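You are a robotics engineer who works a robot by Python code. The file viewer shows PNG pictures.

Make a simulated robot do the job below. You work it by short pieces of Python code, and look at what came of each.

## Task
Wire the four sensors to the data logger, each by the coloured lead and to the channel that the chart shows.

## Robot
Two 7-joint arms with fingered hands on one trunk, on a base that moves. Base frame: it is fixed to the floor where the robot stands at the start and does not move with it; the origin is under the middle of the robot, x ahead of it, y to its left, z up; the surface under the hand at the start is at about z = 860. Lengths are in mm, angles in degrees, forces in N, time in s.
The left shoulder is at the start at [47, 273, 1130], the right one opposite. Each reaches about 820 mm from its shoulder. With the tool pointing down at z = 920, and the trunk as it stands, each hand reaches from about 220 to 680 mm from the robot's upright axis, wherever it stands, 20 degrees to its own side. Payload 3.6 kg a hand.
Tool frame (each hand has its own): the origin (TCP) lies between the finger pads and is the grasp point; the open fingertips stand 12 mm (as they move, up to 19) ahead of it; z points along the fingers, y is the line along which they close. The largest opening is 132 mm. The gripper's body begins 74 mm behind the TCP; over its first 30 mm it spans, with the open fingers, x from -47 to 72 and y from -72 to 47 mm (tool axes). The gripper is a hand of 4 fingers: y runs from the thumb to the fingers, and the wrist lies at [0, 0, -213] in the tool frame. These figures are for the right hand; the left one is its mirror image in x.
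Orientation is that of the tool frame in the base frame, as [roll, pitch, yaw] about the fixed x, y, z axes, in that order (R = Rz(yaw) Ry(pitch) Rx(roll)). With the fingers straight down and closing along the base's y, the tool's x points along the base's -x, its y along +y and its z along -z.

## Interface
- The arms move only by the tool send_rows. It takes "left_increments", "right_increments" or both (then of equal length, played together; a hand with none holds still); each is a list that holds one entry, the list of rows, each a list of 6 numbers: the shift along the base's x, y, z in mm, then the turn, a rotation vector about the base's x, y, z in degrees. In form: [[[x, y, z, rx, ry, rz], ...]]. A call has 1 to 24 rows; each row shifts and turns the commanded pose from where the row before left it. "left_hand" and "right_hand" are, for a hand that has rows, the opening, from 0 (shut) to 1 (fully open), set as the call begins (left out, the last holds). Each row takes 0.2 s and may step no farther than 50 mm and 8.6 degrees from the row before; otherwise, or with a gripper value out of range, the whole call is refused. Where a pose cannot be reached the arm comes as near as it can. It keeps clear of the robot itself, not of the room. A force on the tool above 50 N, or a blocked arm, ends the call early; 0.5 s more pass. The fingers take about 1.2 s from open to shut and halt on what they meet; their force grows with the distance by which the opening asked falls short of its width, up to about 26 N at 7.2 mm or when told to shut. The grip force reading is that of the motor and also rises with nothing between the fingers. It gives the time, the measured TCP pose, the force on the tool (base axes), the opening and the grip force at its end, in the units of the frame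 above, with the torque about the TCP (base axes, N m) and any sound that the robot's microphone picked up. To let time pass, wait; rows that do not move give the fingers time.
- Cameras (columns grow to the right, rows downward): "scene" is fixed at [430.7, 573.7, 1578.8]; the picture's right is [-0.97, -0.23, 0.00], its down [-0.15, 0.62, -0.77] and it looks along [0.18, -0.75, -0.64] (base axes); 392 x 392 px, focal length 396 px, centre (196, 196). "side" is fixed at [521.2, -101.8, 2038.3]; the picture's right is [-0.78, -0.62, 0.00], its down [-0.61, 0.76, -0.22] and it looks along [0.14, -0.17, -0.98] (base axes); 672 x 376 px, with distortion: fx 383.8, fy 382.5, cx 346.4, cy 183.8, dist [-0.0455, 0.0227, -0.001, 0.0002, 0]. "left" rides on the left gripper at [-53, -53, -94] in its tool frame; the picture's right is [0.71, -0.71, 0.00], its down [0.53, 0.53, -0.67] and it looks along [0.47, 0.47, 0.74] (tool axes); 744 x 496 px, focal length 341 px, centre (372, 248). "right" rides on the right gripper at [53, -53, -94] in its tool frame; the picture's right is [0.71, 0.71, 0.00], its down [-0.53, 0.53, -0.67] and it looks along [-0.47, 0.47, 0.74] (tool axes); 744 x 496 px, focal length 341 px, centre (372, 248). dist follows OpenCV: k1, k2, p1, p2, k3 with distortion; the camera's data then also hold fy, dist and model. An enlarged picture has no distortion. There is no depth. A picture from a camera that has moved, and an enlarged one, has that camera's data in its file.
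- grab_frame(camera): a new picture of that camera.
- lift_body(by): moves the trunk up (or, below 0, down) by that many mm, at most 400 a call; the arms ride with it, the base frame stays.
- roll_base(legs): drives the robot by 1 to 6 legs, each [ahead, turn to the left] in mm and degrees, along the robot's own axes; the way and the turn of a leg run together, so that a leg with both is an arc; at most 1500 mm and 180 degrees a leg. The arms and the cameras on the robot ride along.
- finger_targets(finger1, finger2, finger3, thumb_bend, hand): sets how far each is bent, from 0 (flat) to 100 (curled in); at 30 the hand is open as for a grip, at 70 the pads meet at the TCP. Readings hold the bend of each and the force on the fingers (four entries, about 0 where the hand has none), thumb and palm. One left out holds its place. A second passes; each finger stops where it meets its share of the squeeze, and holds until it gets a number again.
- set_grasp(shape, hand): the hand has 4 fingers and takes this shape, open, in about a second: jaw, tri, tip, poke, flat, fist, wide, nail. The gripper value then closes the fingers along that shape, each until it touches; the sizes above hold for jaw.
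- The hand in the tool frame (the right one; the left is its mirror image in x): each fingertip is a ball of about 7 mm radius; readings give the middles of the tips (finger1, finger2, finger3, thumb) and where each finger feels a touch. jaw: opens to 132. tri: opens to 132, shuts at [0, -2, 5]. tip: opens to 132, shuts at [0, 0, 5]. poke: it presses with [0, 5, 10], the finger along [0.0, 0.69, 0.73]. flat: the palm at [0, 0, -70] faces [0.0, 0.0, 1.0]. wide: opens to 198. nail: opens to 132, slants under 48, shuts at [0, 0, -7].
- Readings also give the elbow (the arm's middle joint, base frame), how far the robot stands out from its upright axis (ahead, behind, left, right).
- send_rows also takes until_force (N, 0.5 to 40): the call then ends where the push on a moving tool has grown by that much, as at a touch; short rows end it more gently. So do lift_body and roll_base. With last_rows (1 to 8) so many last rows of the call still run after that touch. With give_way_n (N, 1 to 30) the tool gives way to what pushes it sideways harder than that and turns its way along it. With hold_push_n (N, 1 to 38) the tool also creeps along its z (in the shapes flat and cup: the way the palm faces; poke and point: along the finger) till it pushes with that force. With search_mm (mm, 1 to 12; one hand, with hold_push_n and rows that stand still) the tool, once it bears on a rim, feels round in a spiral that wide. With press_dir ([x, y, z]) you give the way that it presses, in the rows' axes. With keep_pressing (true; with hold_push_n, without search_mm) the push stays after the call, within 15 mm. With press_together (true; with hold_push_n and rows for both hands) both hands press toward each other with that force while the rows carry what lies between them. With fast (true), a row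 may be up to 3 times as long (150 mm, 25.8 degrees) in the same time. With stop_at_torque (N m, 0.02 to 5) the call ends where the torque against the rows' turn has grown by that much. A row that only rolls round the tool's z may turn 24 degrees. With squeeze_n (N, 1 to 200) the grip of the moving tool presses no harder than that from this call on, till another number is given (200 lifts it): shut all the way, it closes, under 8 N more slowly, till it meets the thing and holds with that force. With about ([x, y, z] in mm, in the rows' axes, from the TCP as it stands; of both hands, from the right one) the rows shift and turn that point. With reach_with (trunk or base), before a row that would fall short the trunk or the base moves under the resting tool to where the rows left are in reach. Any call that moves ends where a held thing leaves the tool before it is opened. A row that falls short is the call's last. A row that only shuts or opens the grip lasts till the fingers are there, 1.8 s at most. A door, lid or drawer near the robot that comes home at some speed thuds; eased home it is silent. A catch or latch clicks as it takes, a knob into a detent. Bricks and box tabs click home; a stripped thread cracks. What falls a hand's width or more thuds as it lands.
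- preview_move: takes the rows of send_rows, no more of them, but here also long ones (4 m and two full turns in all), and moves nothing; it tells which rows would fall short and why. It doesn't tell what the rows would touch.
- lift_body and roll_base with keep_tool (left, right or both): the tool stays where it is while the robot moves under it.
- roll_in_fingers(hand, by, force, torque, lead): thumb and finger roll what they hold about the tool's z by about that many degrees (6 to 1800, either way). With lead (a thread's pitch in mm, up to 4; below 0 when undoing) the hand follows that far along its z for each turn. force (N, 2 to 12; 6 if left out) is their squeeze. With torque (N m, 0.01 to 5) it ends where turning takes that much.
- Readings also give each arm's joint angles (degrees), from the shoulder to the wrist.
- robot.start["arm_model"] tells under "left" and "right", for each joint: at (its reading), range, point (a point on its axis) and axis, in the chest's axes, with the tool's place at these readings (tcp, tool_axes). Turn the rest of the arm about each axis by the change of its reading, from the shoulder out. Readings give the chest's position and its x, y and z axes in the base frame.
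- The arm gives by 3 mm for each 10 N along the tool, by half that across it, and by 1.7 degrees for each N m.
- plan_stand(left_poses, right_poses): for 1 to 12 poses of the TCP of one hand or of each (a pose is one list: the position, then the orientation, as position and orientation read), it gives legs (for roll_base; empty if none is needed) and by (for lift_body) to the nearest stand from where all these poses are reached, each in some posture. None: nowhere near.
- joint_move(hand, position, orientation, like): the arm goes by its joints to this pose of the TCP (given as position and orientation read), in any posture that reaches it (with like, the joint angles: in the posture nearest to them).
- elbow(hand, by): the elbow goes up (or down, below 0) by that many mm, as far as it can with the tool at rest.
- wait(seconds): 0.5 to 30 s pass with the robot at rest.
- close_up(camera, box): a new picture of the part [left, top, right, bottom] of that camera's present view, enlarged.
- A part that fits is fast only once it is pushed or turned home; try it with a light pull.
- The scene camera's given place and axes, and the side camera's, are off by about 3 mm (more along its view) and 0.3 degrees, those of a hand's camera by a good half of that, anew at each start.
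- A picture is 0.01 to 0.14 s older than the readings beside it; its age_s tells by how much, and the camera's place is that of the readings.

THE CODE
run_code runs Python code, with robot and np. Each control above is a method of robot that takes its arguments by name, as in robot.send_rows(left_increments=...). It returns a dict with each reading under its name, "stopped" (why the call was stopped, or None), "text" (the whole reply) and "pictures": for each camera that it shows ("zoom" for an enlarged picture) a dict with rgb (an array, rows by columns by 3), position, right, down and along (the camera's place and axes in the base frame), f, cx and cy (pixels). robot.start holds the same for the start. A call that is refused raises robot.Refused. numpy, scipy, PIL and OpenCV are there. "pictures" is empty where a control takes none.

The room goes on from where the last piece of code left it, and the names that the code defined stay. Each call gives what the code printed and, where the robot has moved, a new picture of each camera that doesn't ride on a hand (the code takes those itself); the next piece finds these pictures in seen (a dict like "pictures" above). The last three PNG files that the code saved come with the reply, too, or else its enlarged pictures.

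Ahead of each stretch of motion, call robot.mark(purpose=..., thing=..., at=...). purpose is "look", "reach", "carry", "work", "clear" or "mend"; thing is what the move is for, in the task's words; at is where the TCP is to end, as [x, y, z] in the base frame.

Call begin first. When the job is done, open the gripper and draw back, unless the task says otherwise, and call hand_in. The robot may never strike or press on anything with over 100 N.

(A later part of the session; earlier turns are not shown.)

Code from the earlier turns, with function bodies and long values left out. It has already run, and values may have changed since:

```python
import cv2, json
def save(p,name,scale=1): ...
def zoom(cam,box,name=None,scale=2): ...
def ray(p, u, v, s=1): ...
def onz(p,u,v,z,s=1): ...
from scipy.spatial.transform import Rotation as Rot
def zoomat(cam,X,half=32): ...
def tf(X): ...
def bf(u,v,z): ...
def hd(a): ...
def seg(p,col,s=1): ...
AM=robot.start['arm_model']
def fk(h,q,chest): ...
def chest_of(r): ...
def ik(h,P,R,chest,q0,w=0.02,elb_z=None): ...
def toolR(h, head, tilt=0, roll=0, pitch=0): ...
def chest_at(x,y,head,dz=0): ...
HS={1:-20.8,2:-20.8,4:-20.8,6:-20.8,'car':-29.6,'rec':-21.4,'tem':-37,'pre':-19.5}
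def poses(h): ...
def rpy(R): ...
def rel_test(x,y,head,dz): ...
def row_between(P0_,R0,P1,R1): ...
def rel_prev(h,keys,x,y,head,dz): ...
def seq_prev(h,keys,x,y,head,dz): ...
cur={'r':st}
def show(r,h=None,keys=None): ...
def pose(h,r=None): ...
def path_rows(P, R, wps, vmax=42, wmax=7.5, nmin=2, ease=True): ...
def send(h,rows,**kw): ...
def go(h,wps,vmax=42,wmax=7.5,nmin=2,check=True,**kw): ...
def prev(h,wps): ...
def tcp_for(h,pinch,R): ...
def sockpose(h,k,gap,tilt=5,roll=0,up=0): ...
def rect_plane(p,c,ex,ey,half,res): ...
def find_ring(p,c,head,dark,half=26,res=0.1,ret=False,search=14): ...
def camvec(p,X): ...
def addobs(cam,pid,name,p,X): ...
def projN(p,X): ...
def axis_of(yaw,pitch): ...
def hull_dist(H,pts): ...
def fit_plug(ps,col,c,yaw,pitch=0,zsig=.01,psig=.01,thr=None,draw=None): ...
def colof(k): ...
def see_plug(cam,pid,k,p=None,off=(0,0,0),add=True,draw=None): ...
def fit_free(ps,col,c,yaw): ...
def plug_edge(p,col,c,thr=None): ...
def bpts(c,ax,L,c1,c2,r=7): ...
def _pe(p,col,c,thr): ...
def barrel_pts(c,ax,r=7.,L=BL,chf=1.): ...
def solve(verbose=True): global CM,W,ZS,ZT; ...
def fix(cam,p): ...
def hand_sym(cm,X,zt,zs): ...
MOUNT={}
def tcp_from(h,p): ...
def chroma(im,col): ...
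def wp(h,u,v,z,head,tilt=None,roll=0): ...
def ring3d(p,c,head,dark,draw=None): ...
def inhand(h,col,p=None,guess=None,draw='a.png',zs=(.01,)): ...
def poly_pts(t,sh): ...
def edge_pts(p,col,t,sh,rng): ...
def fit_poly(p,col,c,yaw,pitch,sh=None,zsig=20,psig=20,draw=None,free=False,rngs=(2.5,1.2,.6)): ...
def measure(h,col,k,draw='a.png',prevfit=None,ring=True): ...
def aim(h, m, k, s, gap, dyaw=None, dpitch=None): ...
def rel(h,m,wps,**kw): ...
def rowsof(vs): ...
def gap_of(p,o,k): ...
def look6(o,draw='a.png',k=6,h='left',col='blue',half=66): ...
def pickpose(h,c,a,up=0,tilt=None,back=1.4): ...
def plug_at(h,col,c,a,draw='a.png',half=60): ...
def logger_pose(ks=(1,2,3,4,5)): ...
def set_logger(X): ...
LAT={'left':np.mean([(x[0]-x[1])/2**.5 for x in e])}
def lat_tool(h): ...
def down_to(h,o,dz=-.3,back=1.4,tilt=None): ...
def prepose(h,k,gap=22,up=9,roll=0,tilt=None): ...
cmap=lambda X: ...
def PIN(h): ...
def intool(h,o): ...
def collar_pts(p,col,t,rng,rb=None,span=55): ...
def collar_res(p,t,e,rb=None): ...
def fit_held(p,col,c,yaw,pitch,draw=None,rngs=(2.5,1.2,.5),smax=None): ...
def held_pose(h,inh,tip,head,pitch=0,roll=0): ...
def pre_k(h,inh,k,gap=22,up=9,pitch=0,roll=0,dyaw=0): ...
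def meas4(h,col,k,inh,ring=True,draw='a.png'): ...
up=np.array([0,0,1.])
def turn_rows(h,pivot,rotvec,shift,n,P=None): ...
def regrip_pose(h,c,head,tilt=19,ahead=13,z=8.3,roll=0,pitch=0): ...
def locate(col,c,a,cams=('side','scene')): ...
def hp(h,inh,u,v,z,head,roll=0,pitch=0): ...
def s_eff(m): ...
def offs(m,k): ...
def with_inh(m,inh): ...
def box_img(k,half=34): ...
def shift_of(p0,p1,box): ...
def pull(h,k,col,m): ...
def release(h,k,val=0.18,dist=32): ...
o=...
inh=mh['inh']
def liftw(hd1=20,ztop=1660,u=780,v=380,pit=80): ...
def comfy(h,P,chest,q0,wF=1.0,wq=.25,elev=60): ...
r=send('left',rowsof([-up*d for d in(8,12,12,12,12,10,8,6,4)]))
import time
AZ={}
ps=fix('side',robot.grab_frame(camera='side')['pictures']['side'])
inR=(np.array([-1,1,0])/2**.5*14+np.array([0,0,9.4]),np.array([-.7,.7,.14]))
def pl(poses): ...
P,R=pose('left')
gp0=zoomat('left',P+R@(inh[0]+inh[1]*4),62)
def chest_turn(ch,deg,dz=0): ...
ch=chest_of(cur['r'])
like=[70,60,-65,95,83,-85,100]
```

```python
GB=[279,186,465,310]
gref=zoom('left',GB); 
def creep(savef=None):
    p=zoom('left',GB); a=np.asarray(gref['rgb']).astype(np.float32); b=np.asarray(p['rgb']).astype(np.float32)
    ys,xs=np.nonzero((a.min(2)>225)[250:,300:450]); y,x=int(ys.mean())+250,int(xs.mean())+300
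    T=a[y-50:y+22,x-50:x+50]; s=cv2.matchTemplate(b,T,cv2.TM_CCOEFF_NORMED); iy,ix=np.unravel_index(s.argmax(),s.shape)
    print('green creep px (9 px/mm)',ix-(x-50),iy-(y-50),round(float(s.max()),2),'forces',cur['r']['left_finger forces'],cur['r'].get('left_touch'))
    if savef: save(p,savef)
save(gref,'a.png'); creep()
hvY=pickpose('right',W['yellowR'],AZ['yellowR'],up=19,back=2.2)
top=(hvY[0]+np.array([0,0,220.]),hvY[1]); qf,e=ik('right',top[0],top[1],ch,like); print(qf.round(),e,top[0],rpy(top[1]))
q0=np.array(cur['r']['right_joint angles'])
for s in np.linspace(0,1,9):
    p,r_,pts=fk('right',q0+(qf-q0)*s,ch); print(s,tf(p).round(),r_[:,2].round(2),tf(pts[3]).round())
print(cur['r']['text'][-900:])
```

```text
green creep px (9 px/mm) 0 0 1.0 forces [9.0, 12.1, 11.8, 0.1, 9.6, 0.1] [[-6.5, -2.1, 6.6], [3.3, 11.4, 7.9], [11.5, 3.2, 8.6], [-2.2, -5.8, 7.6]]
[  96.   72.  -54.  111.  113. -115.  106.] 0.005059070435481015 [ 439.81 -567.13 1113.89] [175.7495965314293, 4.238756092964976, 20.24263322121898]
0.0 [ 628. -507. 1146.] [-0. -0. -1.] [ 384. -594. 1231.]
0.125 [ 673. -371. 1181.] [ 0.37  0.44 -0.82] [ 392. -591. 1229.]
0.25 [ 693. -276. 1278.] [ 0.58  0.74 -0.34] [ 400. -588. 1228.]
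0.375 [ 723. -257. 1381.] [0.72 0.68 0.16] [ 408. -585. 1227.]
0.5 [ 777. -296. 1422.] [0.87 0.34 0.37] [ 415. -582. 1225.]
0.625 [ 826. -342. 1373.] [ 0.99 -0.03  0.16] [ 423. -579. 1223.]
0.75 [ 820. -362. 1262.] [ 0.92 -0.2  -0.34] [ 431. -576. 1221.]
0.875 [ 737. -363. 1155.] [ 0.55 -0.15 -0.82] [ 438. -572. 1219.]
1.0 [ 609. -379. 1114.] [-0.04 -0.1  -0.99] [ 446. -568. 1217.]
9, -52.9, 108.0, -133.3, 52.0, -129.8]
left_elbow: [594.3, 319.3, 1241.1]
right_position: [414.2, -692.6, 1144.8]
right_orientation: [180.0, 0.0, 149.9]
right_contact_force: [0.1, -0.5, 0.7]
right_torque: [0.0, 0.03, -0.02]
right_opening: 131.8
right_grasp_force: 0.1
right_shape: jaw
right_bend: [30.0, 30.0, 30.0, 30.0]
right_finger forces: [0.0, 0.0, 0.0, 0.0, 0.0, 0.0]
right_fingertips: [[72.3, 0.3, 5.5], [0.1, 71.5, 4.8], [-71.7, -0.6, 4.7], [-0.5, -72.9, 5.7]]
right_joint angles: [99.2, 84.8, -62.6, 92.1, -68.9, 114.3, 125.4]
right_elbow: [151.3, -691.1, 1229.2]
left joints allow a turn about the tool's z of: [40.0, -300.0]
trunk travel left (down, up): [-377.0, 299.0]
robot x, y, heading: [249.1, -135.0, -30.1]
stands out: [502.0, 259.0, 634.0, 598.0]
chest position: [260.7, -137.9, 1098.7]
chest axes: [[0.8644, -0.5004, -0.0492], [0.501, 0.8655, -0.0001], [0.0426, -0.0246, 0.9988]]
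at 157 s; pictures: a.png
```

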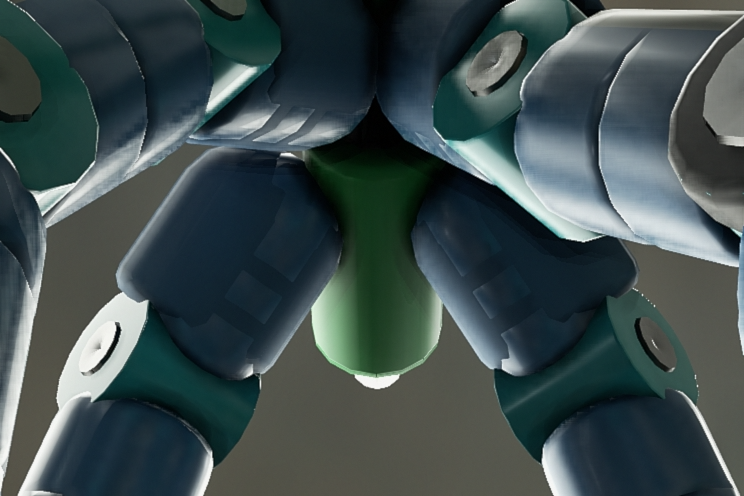

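```python
top=(hvY[0]+np.array([0,0,165.]),hvY[1]); qf,e=ik('right',top[0],top[1],ch,like); print(qf.round(),e)
robot.mark(purpose='reach',thing='yellow lead, right plug',at=[float(x) for x in pickpose('right',W['yellowR'],AZ['yellowR'],back=2.2)[0]])
try:
    r=robot.joint_move(hand='right',position=[float(x) for x in top[0]],orientation=[float(x) for x in rpy(top[1])],like=[float(x) for x in qf]); show(r,'right')
    creep()
except robot.Refused as e: print('refused',e)
```

```text
[  89.   73.  -55.  117.  109. -109.  107.] 0.00461979810100418
t 162.9 stopped None
  > left_touch: [[-7.1, -2.3, 6.3], [2.9, 12.5, 7.8], [12.0, 3.3, 8.6], [-1.9, -5.8, 7.4]]
   position [440.0, -567.2, 1058.2]
   orientation [175.7, 4.2, 20.0]
   contact_force [0.0, -0.1, -0.1]
   torque [-0.03, -0.02, 0.02]
   opening 131.9
   grasp_force 0.0
   shape jaw
   bend [30.0, 30.0, 30.0, 30.0]
   finger forces [0.0, 0.0, 0.0, 0.0, 0.0, 0.0]
   fingertips [[72.3, 0.3, 5.5], [0.1, 71.5, 4.8], [-71.7, -0.6, 4.7], [-0.5, -72.9, 5.7]]
   joint angles [88.8, 73.1, -55.0, 117.5, 108.2, -108.5, 107.1]
   elbow [213.3, -696.9, 1198.6]
green creep px (9 px/mm) 0 0 1.0 forces [9.0, 12.4, 11.9, 0.0, 9.6, 0.0] [[-7.1, -2.3, 6.3], [2.9, 12.5, 7.8], [12.0, 3.3, 8.6], [-1.9, -5.8, 7.4]]
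at 163 s; pictures: scene, side, 666_zoom.png
```

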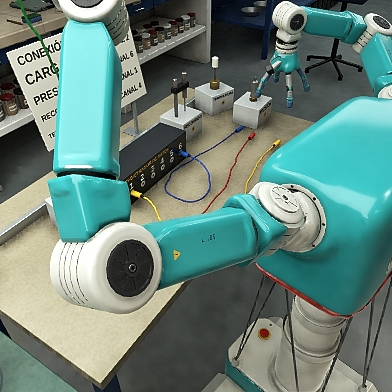

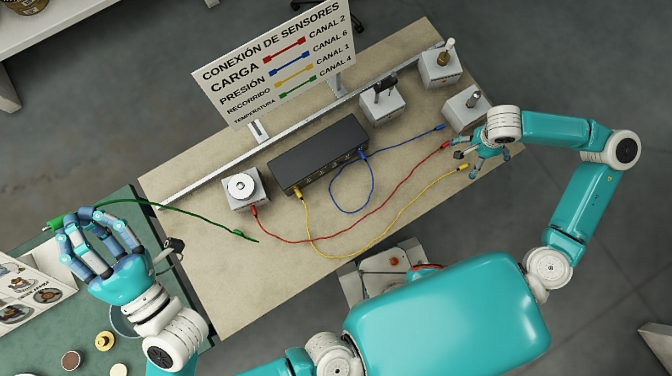

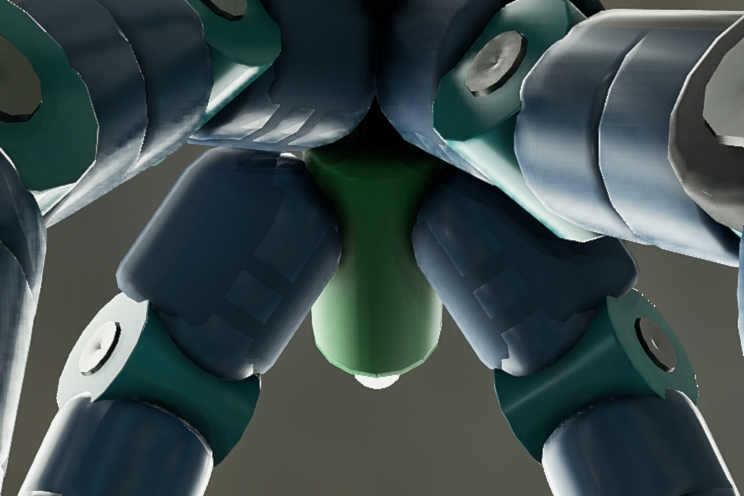

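```python
oL_hover=o
r=go('right',[hvY],vmax=34,right_hand=0.27); show(r,'right',['position','orientation','contact_force','joint angles','fingertips'])
o=plug_at('right','yellow',W['yellowR'],AZ['yellowR']); x=intool('right',o)
print(CM, MOUNT)
save(robot.grab_frame(camera='right')['pictures']['right'],'b.png',1.5)
```

```text
t 164.5 stopped None
  > left_touch: [[-7.5, -2.1, 6.2], [3.3, 12.1, 7.9], [11.6, 3.9, 9.3], [-2.7, -5.2, 7.4]]
  > right joints allow a turn about the tool's z of: [60.0, -280.0]
   position [438.0, -567.0, 895.2]
   orientation [175.8, 4.3, 20.5]
   contact_force [0.4, 0.4, 0.8]
   joint angles [73.8, 71.3, -68.5, 125.1, 87.9, -90.6, 108.9]
   fingertips [[26.9, 0.3, 5.2], [0.0, 27.2, 5.2], [-27.1, -0.5, 4.7], [0.3, -31.7, 4.9]]
{'c': array([ 434.88, -578.19,  866.15]), 'yaw': -115.31, 'pitch': -0.85, 'res': 0.002, 'n': 199} moved [ 1.38  2.71 -0.55]
in tool: ahead 9.5 left 2.0 z 30.4 | yaw -0.9 tilt 6.9
{'scene': array([ 0.22,  0.49, -2.32,  0.07, -0.22,  0.15]), 'side': array([-1.05, -0.15, -2.72, -0.07, -0.19, -0.07]), 'left': array([-0.96,  1.01, -0.93, -0.13, -0.06, -0.2 ]), 'right': array([-1.45,  0.77, -0.42,  0.  , -0.05, -0.09])} {'left': (array([-53.3 , -53.24, -92.19]), array([[ 0.71,  0.53,  0.47],
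       [-0.71,  0.53,  0.47],
       [-0.  , -0.67,  0.74]])), 'right': (array([ 52.71, -53.98, -93.5 ]), array([[ 0.71, -0.53, -0.47],
       [ 0.7 ,  0.53,  0.47],
       [-0.  , -0.67,  0.74]]))}
at 165 s; pictures: scene, side, a.png, b.png
```

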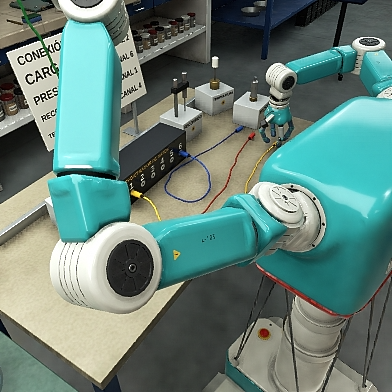

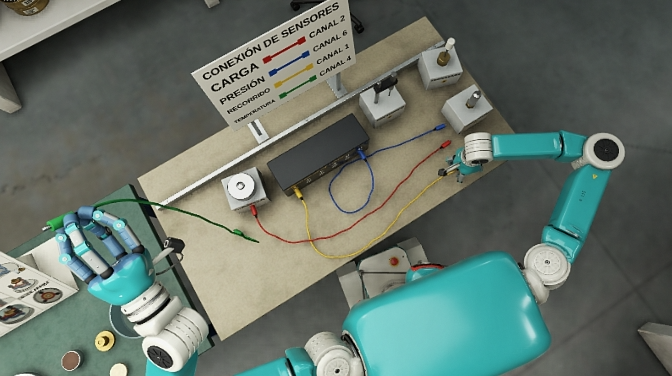

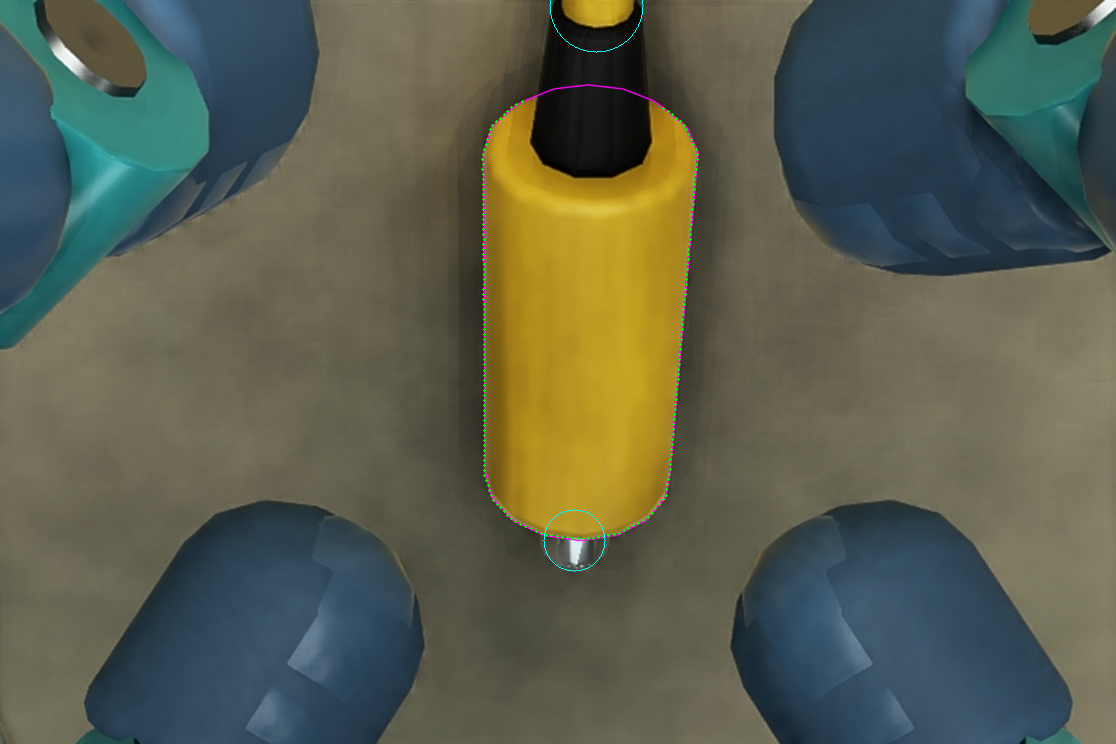

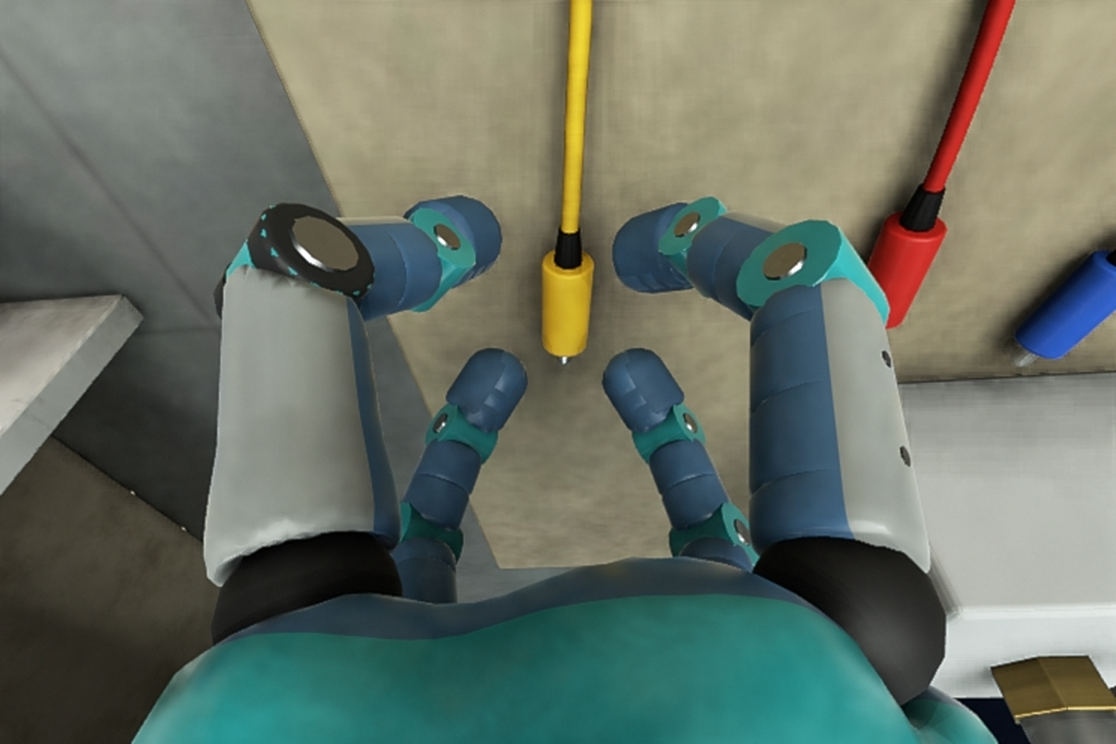

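```python
def tipcal(h,o_,pts):
    p=o_['p']; Ft=np.array([1 if h=='left' else -1,1,0])/2**.5; out=[]
    for u,v in pts:
        o0,d=ray(p,u/1.5,v/1.5,1); a=(o0-o_['P'])@o_['R']; d=d@o_['R']; X=a+d*(5-a[2])/d[2]; out.append((X@Ft,X@lat_tool(h)))
    print(h,np.round(out,1))
tipcal('left',oL_hover,[(419,640),(745,638),(265,499),(897,498),(384,100),(790,105)])
tipcal('right',o,[(424,645),(731,642),(275,501),(885,501),(318,55),(775,100)])
print(lat_tool('right'),lat_tool('left'))
r_=robot.grab_frame(camera='right'); print(r_.get('right_fingertips'))
```

```text
left [[ 17.1  -9.4]
 [ 17.   11.2]
 [  5.5 -18.1]
 [  5.5  19.7]
 [-21.1  -9.4]
 [-20.8  11.5]]
right [[ 16.9  -8.4]
 [ 16.6  11.1]
 [  5.  -17. ]
 [  5.   19.7]
 [-24.2 -12.3]
 [-21.7  11.1]]
[0.71 0.71 0.  ] [ 0.71 -0.71  0.  ]
None
at 165 s; pictures: none, as the robot has not moved
```

```python
LAT['right']=1.35
r=down_to('right',o,dz=-.2,back=2.2); show(r,'right',['position','orientation','contact_force','finger forces','fingertips'])
o2=plug_at('right','yellow',o['c'],o['yaw']); x=intool('right',o2)
```

```text
to [ 440.13 -563.92  874.14]
t 165.7 stopped None
  > left_touch: [[-6.3, -2.3, 5.9], [2.7, 12.3, 7.9], [11.9, 2.6, 8.5], [-1.2, -6.1, 7.1]]
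  > right_touch: [[23.1, -3.9, 12.7], -, -, [3.9, -25.6, 11.8]]
  > right joints allow a turn about the tool's z of: [60.0, -280.0]
   position [442.3, -565.2, 874.2]
   orientation [175.7, 3.8, 19.6]
   contact_force [-1.4, -0.2, 3.2]
   finger forces [0.6, 0.1, 0.0, 0.0, 2.5, 0.0]
   fingertips [[23.7, 0.0, 5.2], [-0.3, 25.0, 6.0], [-23.5, 0.2, 4.9], [0.7, -24.5, 4.0]]
{'c': array([ 434.94, -578.89,  866.79]), 'yaw': -115.51, 'pitch': -0.73, 'res': 0.027, 'n': 188} moved [ 0.07 -0.7   0.64]
in tool: ahead 14.7 left 1.3 z 10.8 | yaw -0.1 tilt 6.4
at 166 s; pictures: scene, side, a.png
```

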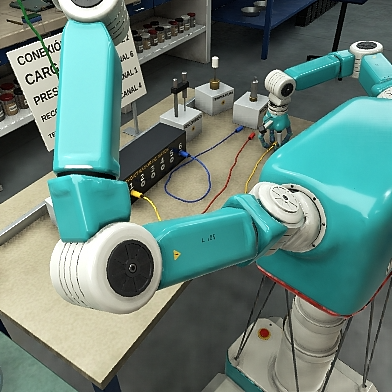

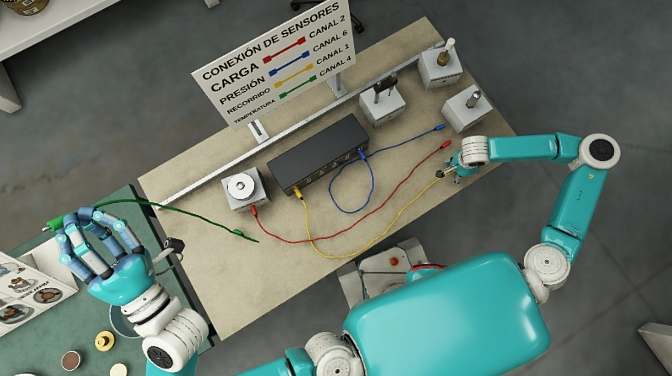

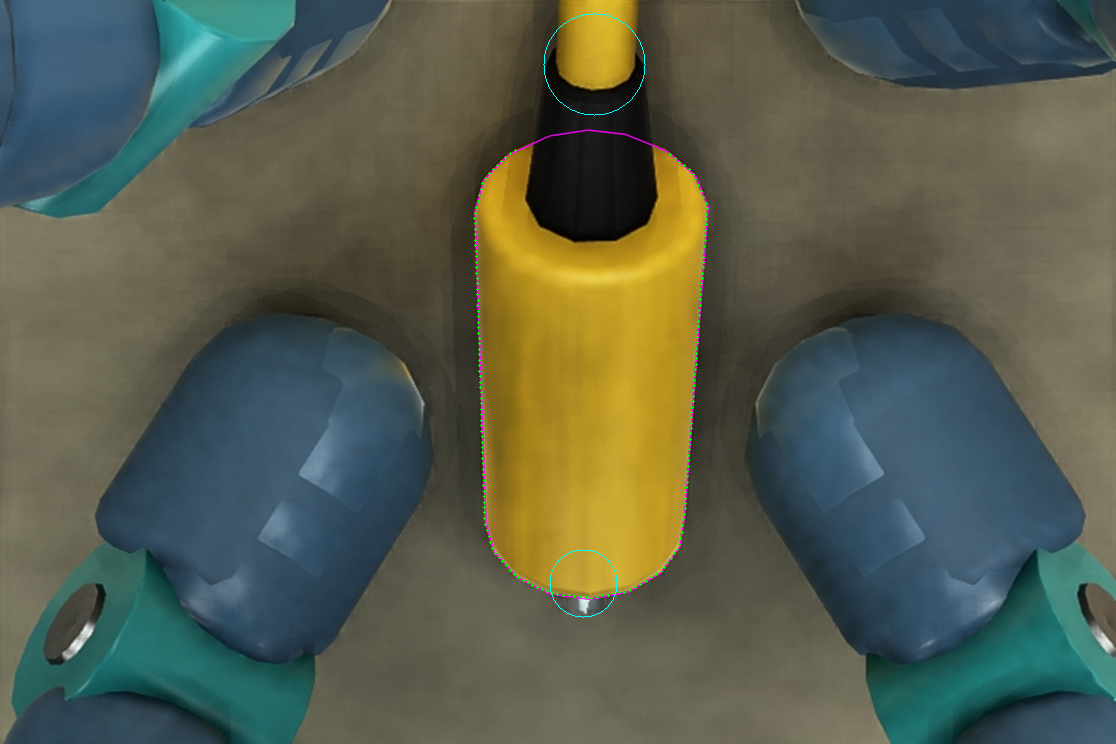

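```python
r=send('right',rowsof([up*.5+hd(o2['yaw'])*.3]+[[0,0,0]]*5),right_hand=0,squeeze_n=12); show(r,'right',['position','contact_force','grasp_force','finger forces','fingertips'])
mg=meas4('right','yellow','rec',x,ring=False); inR=mg['inh']; print(tf(mg['tip']),tf(W['rec']))
wps=[hp('right',inR,612,-420,892,-92),hp('right',inR,690,-400,945,-62),hp('right',inR,790,-330,945,-25),pre_k('right',inR,'rec',22,9,pitch=1)]
P,R=pose('right'); rows=path_rows(P,R,wps,vmax=30,wmax=7); print(len(rows)); print(robot.preview_move(right_increments=[rows])['text'][:300]); creep()
```

```text
t 167.3 stopped None
  > left_mean force: [-0.05, 0.15, -0.15]
  > left_touch: [[-7.2, -2.0, 6.1], [3.1, 11.6, 7.9], [12.6, 2.8, 8.8], [-1.3, -6.4, 7.1]]
  > right_mean force: [-0.06, 0.25, 0.96]
  > right_touch: [[6.2, -1.5, 7.7], [-2.6, 12.7, 7.3], [-12.5, 2.9, 7.9], [2.7, -7.0, 7.1]]
  > right joints allow a turn about the tool's z of: [60.0, -280.0]
   position [442.6, -565.7, 874.4]
   contact_force [0.4, 0.2, 1.7]
   grasp_force 12.0
   finger forces [8.8, 11.0, 11.0, 0.0, 8.2, 0.1]
   fingertips [[8.9, -0.3, 4.7], [-0.5, 14.1, 4.8], [-15.3, 0.2, 4.7], [-0.1, -10.2, 4.6]]
plug {'c': array([ 435.65, -578.52,  867.55]), 'yaw': -114.83, 'pitch': -1.2, 'res': 0.013, 'n': (56, 22)} tip [ 425.11 -601.29  867.02]
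in tool: ahead 13.8 left 1.2 z 10.2 | yaw 0.6 tilt 6.9
[ 607.32 -416.46  867.02] [ 862.18 -273.17  899.51]
14
every row is in reach
right fingertips at the last pose, as now bent (base frame): [[652.0, -525.0, 910.0], [668.0, -528.0, 912.0], [661.0, -547.0, 912.0], [646.0, -538.0, 910.0]]
green creep px (9 px/mm) 0 0 0.99 forces [8.9, 12.3, 12.0, 0.1, 9.6, 0.0] [[-7.2, -2.0, 6.1], [3.1, 11.6, 7.9], [12.6, 2.8, 8.8], [-1.3, -6.4, 7.1]]
at 167 s; pictures: scene, side, a.png
```

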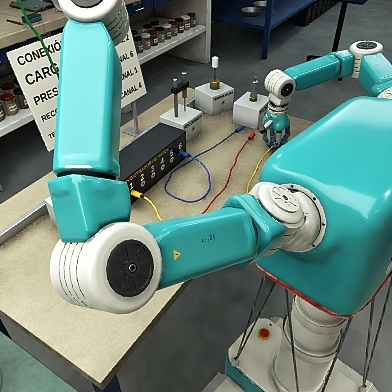

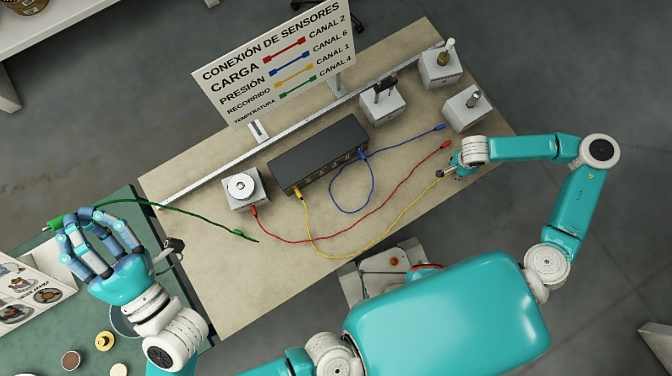

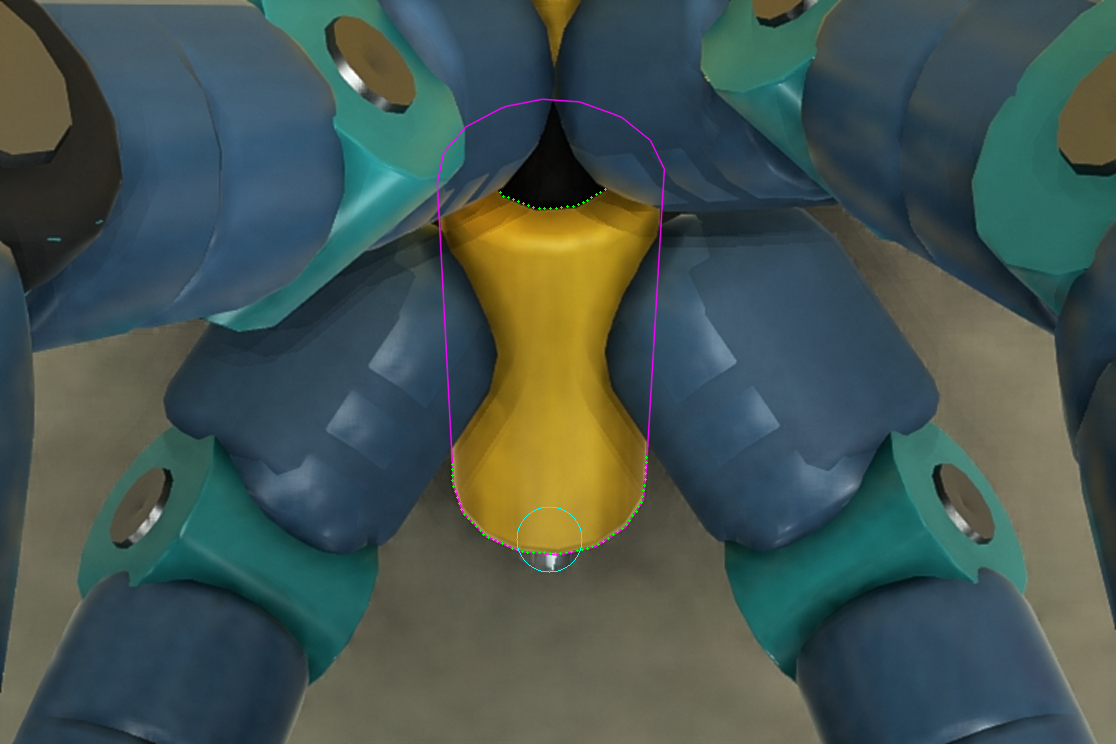

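```python
k='rec'; f,l=hd(HS[k]),hd(HS[k]+90)
robot.mark(purpose='carry',thing='yellow lead to the RECORRIDO sensor',at=[float(x) for x in pre_k('right',inR,k,0,0)[0]])
r=send('right',rows); show(r,'right',['position','orientation','contact_force','finger forces','joint angles'])
m=meas4('right','yellow',k,inR); offs(m,k); offs(with_inh(m,inR),k)
save(zoom('side',[220,40,540,300]),'b.png',2)
```

```text
t 170.6 stopped None
  > left_touch: [[-6.9, -2.2, 6.2], [3.7, 12.7, 7.7], [12.7, 3.2, 9.0], [-1.9, -6.4, 7.5]]
  > right_touch: [[6.1, -2.1, 6.7], [-3.2, 11.4, 7.7], [-11.1, 3.3, 8.0], [2.8, -6.8, 5.7]]
  > right joints allow a turn about the tool's z of: [170.0, -170.0]
   position [652.9, -534.2, 915.2]
   orientation [174.3, 5.7, 112.6]
   contact_force [0.4, 0.1, -0.5]
   finger forces [8.8, 12.1, 12.1, 0.1, 8.2, 0.0]
   joint angles [84.7, 41.5, -68.9, 83.9, 83.3, -87.1, 6.3]
plug {'c': array([ 668.24, -538.83,  907.53]), 'yaw': -21.68, 'pitch': 1.42, 'res': 0.016, 'n': (51, 16)} tip [ 691.55 -548.1   908.15]
in tool: ahead 13.9 left 1.2 z 10.4 | yaw 0.6 tilt 6.6
socket by size [ 712.92 -554.62  898.75] ahead 22.27 left 1.73 up -9.40
socket on plane [ 713.98 -555.02  898.01] ahead 23.40 left 1.74 up -10.15
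ring r (np.float64(9.063993883896552), 0.033915124572426514)
to go: ahead 21.61 left 1.72 up -8.96
to go: ahead 21.79 left 1.70 up -9.01
at 171 s; pictures: scene, side, a.png, c.png, b.png
```

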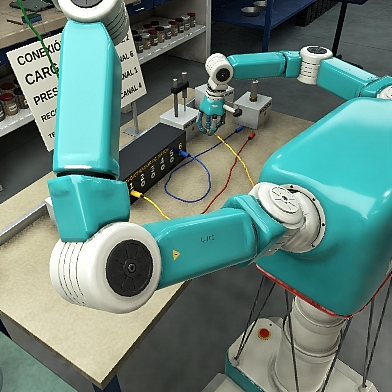

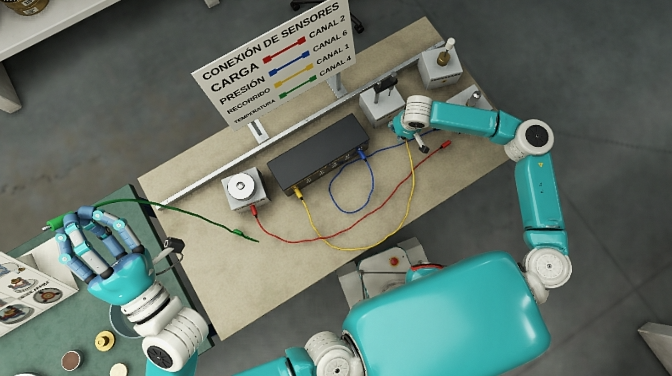

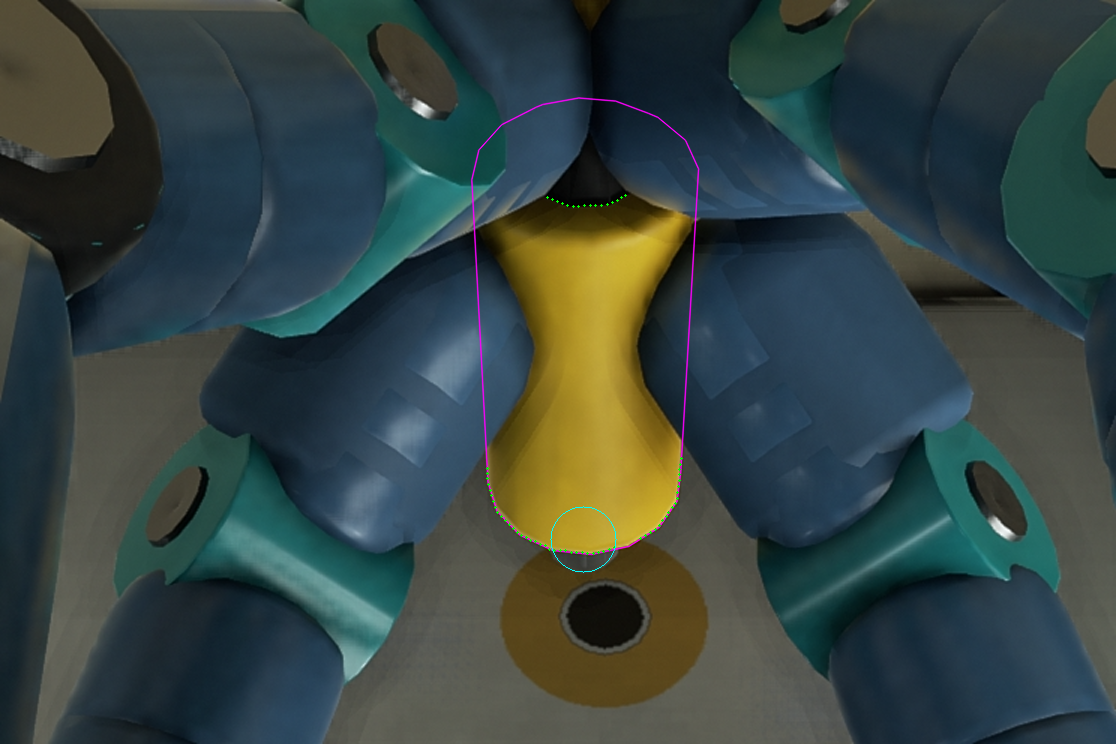

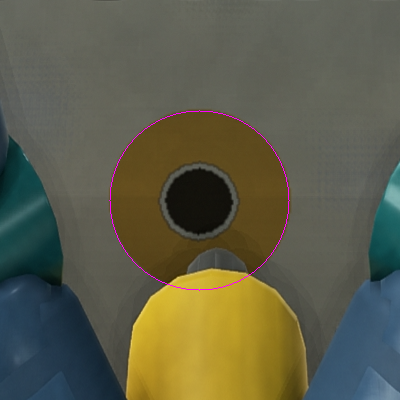

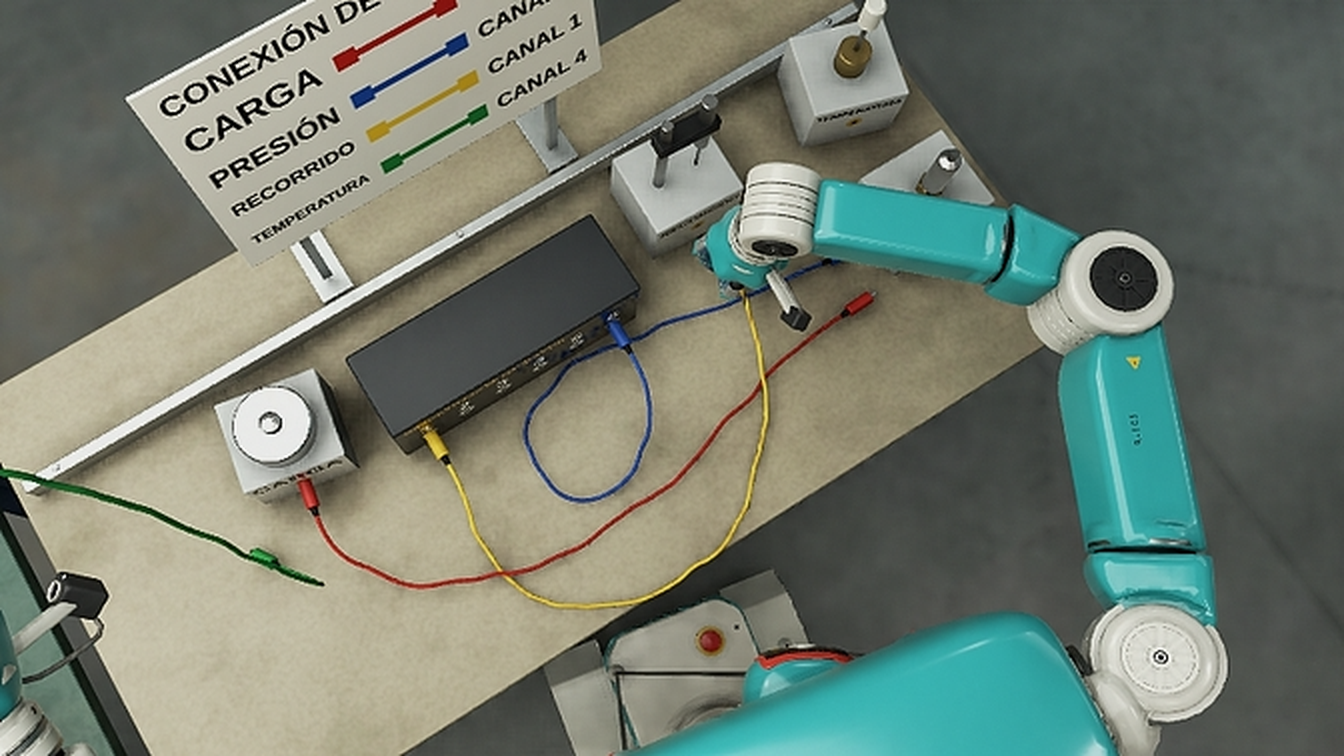

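```python
inR=m['inh']
tg=aim('right',m,k,s_eff(m),4,dpitch=1.2-m['pitch'])
r=rel('right',m,[tg],vmax=8); show(r,'right',['position','orientation','contact_force','finger forces'])
m2=meas4('right','yellow',k,inR); offs(m2,k); v=offs(with_inh(m2,inR),k); print('vs first',(s_eff(m)-with_inh(m2,inR)['tip'])@np.array([f,l,up]).T)
```

```text
t 171.5 stopped None
  > left_touch: [[-6.9, -2.4, 6.6], [2.4, 12.0, 7.9], [12.5, 2.6, 8.6], [-2.1, -6.0, 7.1]]
  > right_touch: [[6.0, -1.9, 7.2], [-2.5, 12.3, 7.6], [-11.6, 3.3, 8.2], [1.8, -6.9, 5.5]]
  > right joints allow a turn about the tool's z of: [170.0, -170.0]
   position [671.5, -538.6, 906.3]
   orientation [174.4, 5.6, 113.1]
   contact_force [0.5, -0.2, -0.3]
   finger forces [8.8, 12.0, 12.1, 0.0, 8.2, 0.0]
plug {'c': array([ 686.34, -543.93,  898.98]), 'yaw': -21.19, 'pitch': 1.6, 'res': 0.019, 'n': (51, 16)} tip [ 709.73 -553.    899.68]
in tool: ahead 14.0 left 1.2 z 10.5 | yaw 0.6 tilt 6.5
socket by size [ 712.37 -554.74  899.33] ahead 3.09 left -0.66 up -0.36
socket on plane [ 713.86 -555.32  898.23] ahead 4.69 left -0.66 up -1.45
ring r (np.float64(9.110911672076378), 0.03641689447664476)
to go: ahead 2.43 left -0.66 up 0.09
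to go: ahead 2.51 left -0.66 up 0.07
vs first [ 2.97 -0.35 -0.51]
at 172 s; pictures: scene, side, a.png, c.png
```

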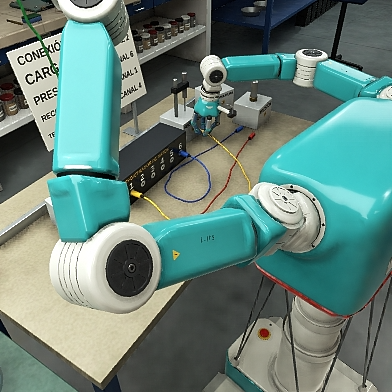

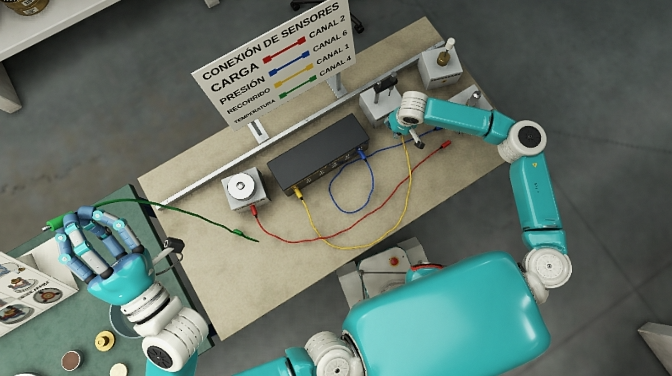

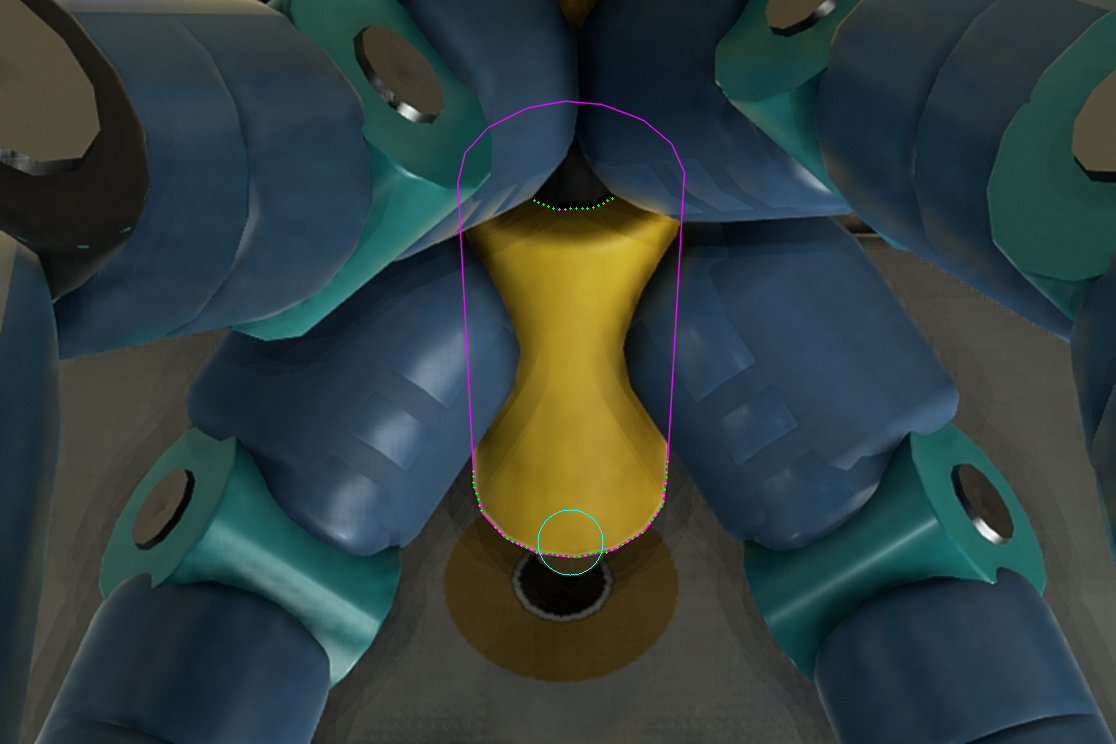

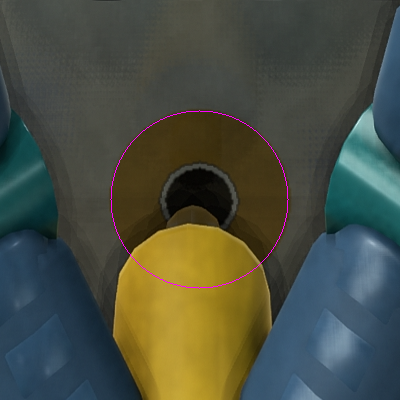

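```python
b0=box_img(k)
robot.mark(purpose='work',thing='yellow plug into the RECORRIDO socket',at=[float(x) for x in pose('right')[0]+f*12])
r=send('right',rowsof([-l*.6+up*.5+f*.5]+[f*1.6]*9),until_force=8); show(r,'right',['position','orientation','contact_force','torque','finger forces'])
F=np.array(r['right_contact_force']); print('along',F@f,'left',F@l,'up',F[2])
m3=meas4('right','yellow',k,inR,ring=False); print(gap_of(m3['pf'],m3,k)); print('depth',(m3['tip']-s_eff(m2))@f)
b1=box_img(k); save(b1,'b.png'); print(shift_of(b0,b1,(230,40,400,170)))
```

```text
t 173.8 stopped stopped in row 9 (right hand): the force on the tool changed by as much as was asked; the commanded pose now lies on the row's line, as far along as the tool got
  > left_touch: [[-6.4, -2.4, 5.7], [2.9, 11.1, 8.1], [11.5, 2.5, 8.5], [-1.8, -5.4, 7.1]]
  > right_touch: [[5.7, -2.4, 7.3], [-2.8, 12.2, 9.3], [-11.7, 3.5, 8.5], [2.6, -6.0, 5.6]]
  > right joints allow a turn about the tool's z of: [170.0, -170.0]
  > stopped in row 9 (right hand): the force on the tool changed by as much as was asked; the commanded pose now lies on the row's line, as far along as the tool got
   position [679.5, -541.8, 906.9]
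   orientation [174.7, 5.4, 113.1]
   contact_force [-2.7, 0.7, 0.4]
   torque [0.02, 0.02, -0.05]
   finger forces [8.6, 13.6, 14.3, 0.0, 8.1, 0.0]
along -2.76926445186516 left -0.33342824660780374 up 0.4
plug {'c': array([ 693.05, -547.33,  899.12]), 'yaw': -20.87, 'pitch': 1.53, 'res': 0.017, 'n': (54, 14)} tip [ 716.49 -556.27  899.79]
in tool: ahead 13.8 left 1.3 z 10.4 | yaw 0.9 tilt 6.1
(5.05, 0.15)
depth 5.055826218781607
(array([0., 0., 0.]), 1.0)
at 174 s; pictures: scene, side, a.png, b.png
```

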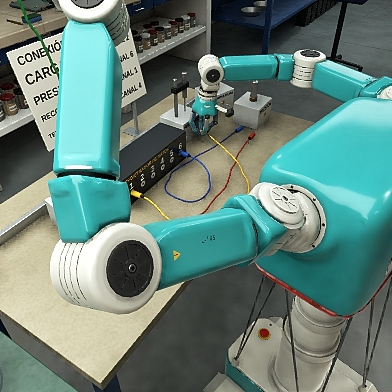

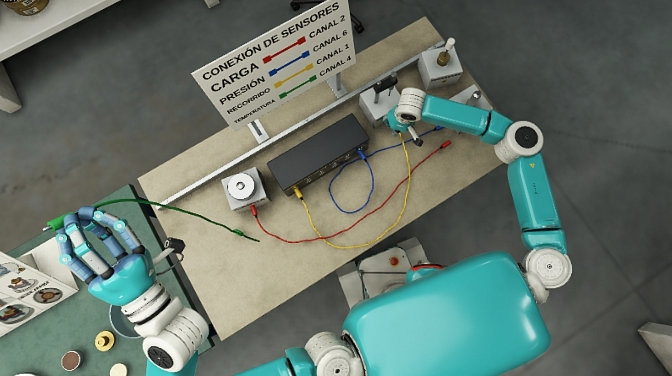

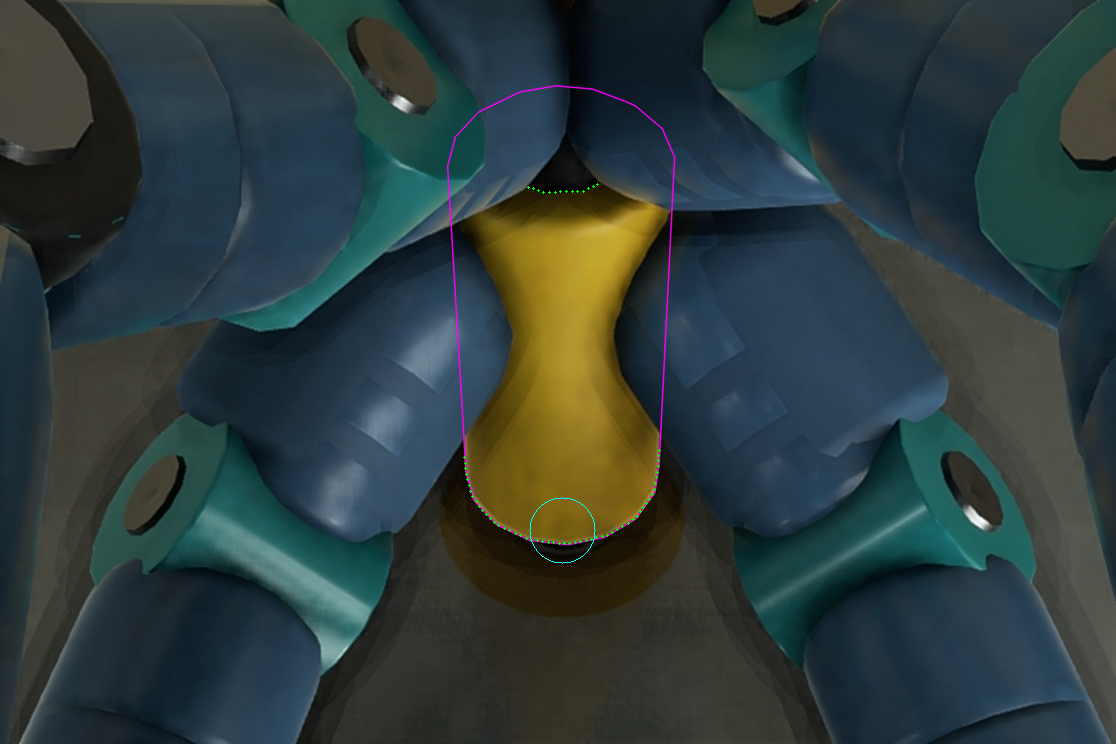

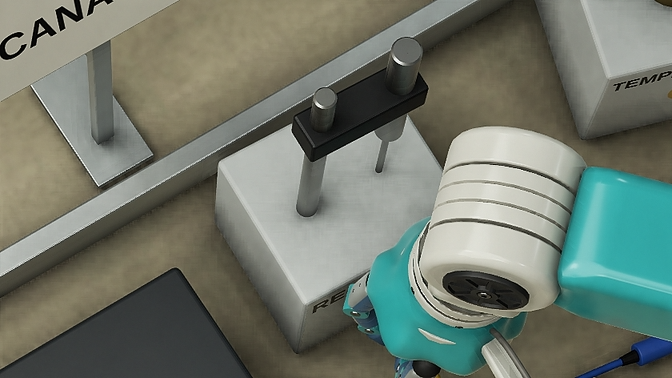

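```python
inR=m3['inh']; P,R=pose('right'); piv=P+R@(inR[0]+inR[1]*12)
rows=turn_rows('right',piv,-l*3.5,up*.4,2)+rowsof([f*1.5]*9)
r=send('right',rows,until_force=11.5); show(r,'right',['position','orientation','contact_force','torque','finger forces'])
F=np.array(r['right_contact_force']); print('along',F@f,'left',F@l,'up',F[2])
m4=meas4('right','yellow',k,inR,ring=False); print(gap_of(m4['pf'],m4,k))
b1=box_img(k); save(b1,'b.png'); print(shift_of(b0,b1,(230,40,400,170)))
```

```text
t 175.9 stopped stopped in row 8 (right hand): the force on the tool changed by as much as was asked; the commanded pose now lies on the row's line, as far along as the tool got
  > left_touch: [[-6.0, -2.2, 6.1], [3.2, 11.5, 8.7], [12.1, 3.3, 8.7], [-1.4, -6.2, 6.6]]
  > right_touch: [[5.8, -2.4, 7.0], [-2.7, 11.9, 9.1], [-11.2, 2.9, 9.1], [2.1, -5.7, 5.3]]
  > right joints allow a turn about the tool's z of: [170.0, -170.0]
  > stopped in row 8 (right hand): the force on the tool changed by as much as was asked; the commanded pose now lies on the row's line, as far along as the tool got
   position [678.7, -540.7, 904.6]
   orientation [172.3, 7.9, 112.7]
   contact_force [-2.9, 0.8, 0.2]
   torque [0.01, 0.04, -0.02]
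   finger forces [9.4, 13.6, 14.6, 0.0, 9.2, 0.0]
along -2.9919632934714273 left -0.31329802188907474 up 0.2
plug {'c': array([ 693.33, -545.6 ,  898.04]), 'yaw': -21.31, 'pitch': 3.36, 'res': 0.021, 'n': (49, 12)} tip [ 716.67 -554.71  899.51]
in tool: ahead 13.3 left 1.2 z 10.5 | yaw 0.5 tilt 7.4
(4.35, 0.17)
(array([0., 0., 0.]), 1.0)
at 176 s; pictures: scene, side, a.png, b.png
```

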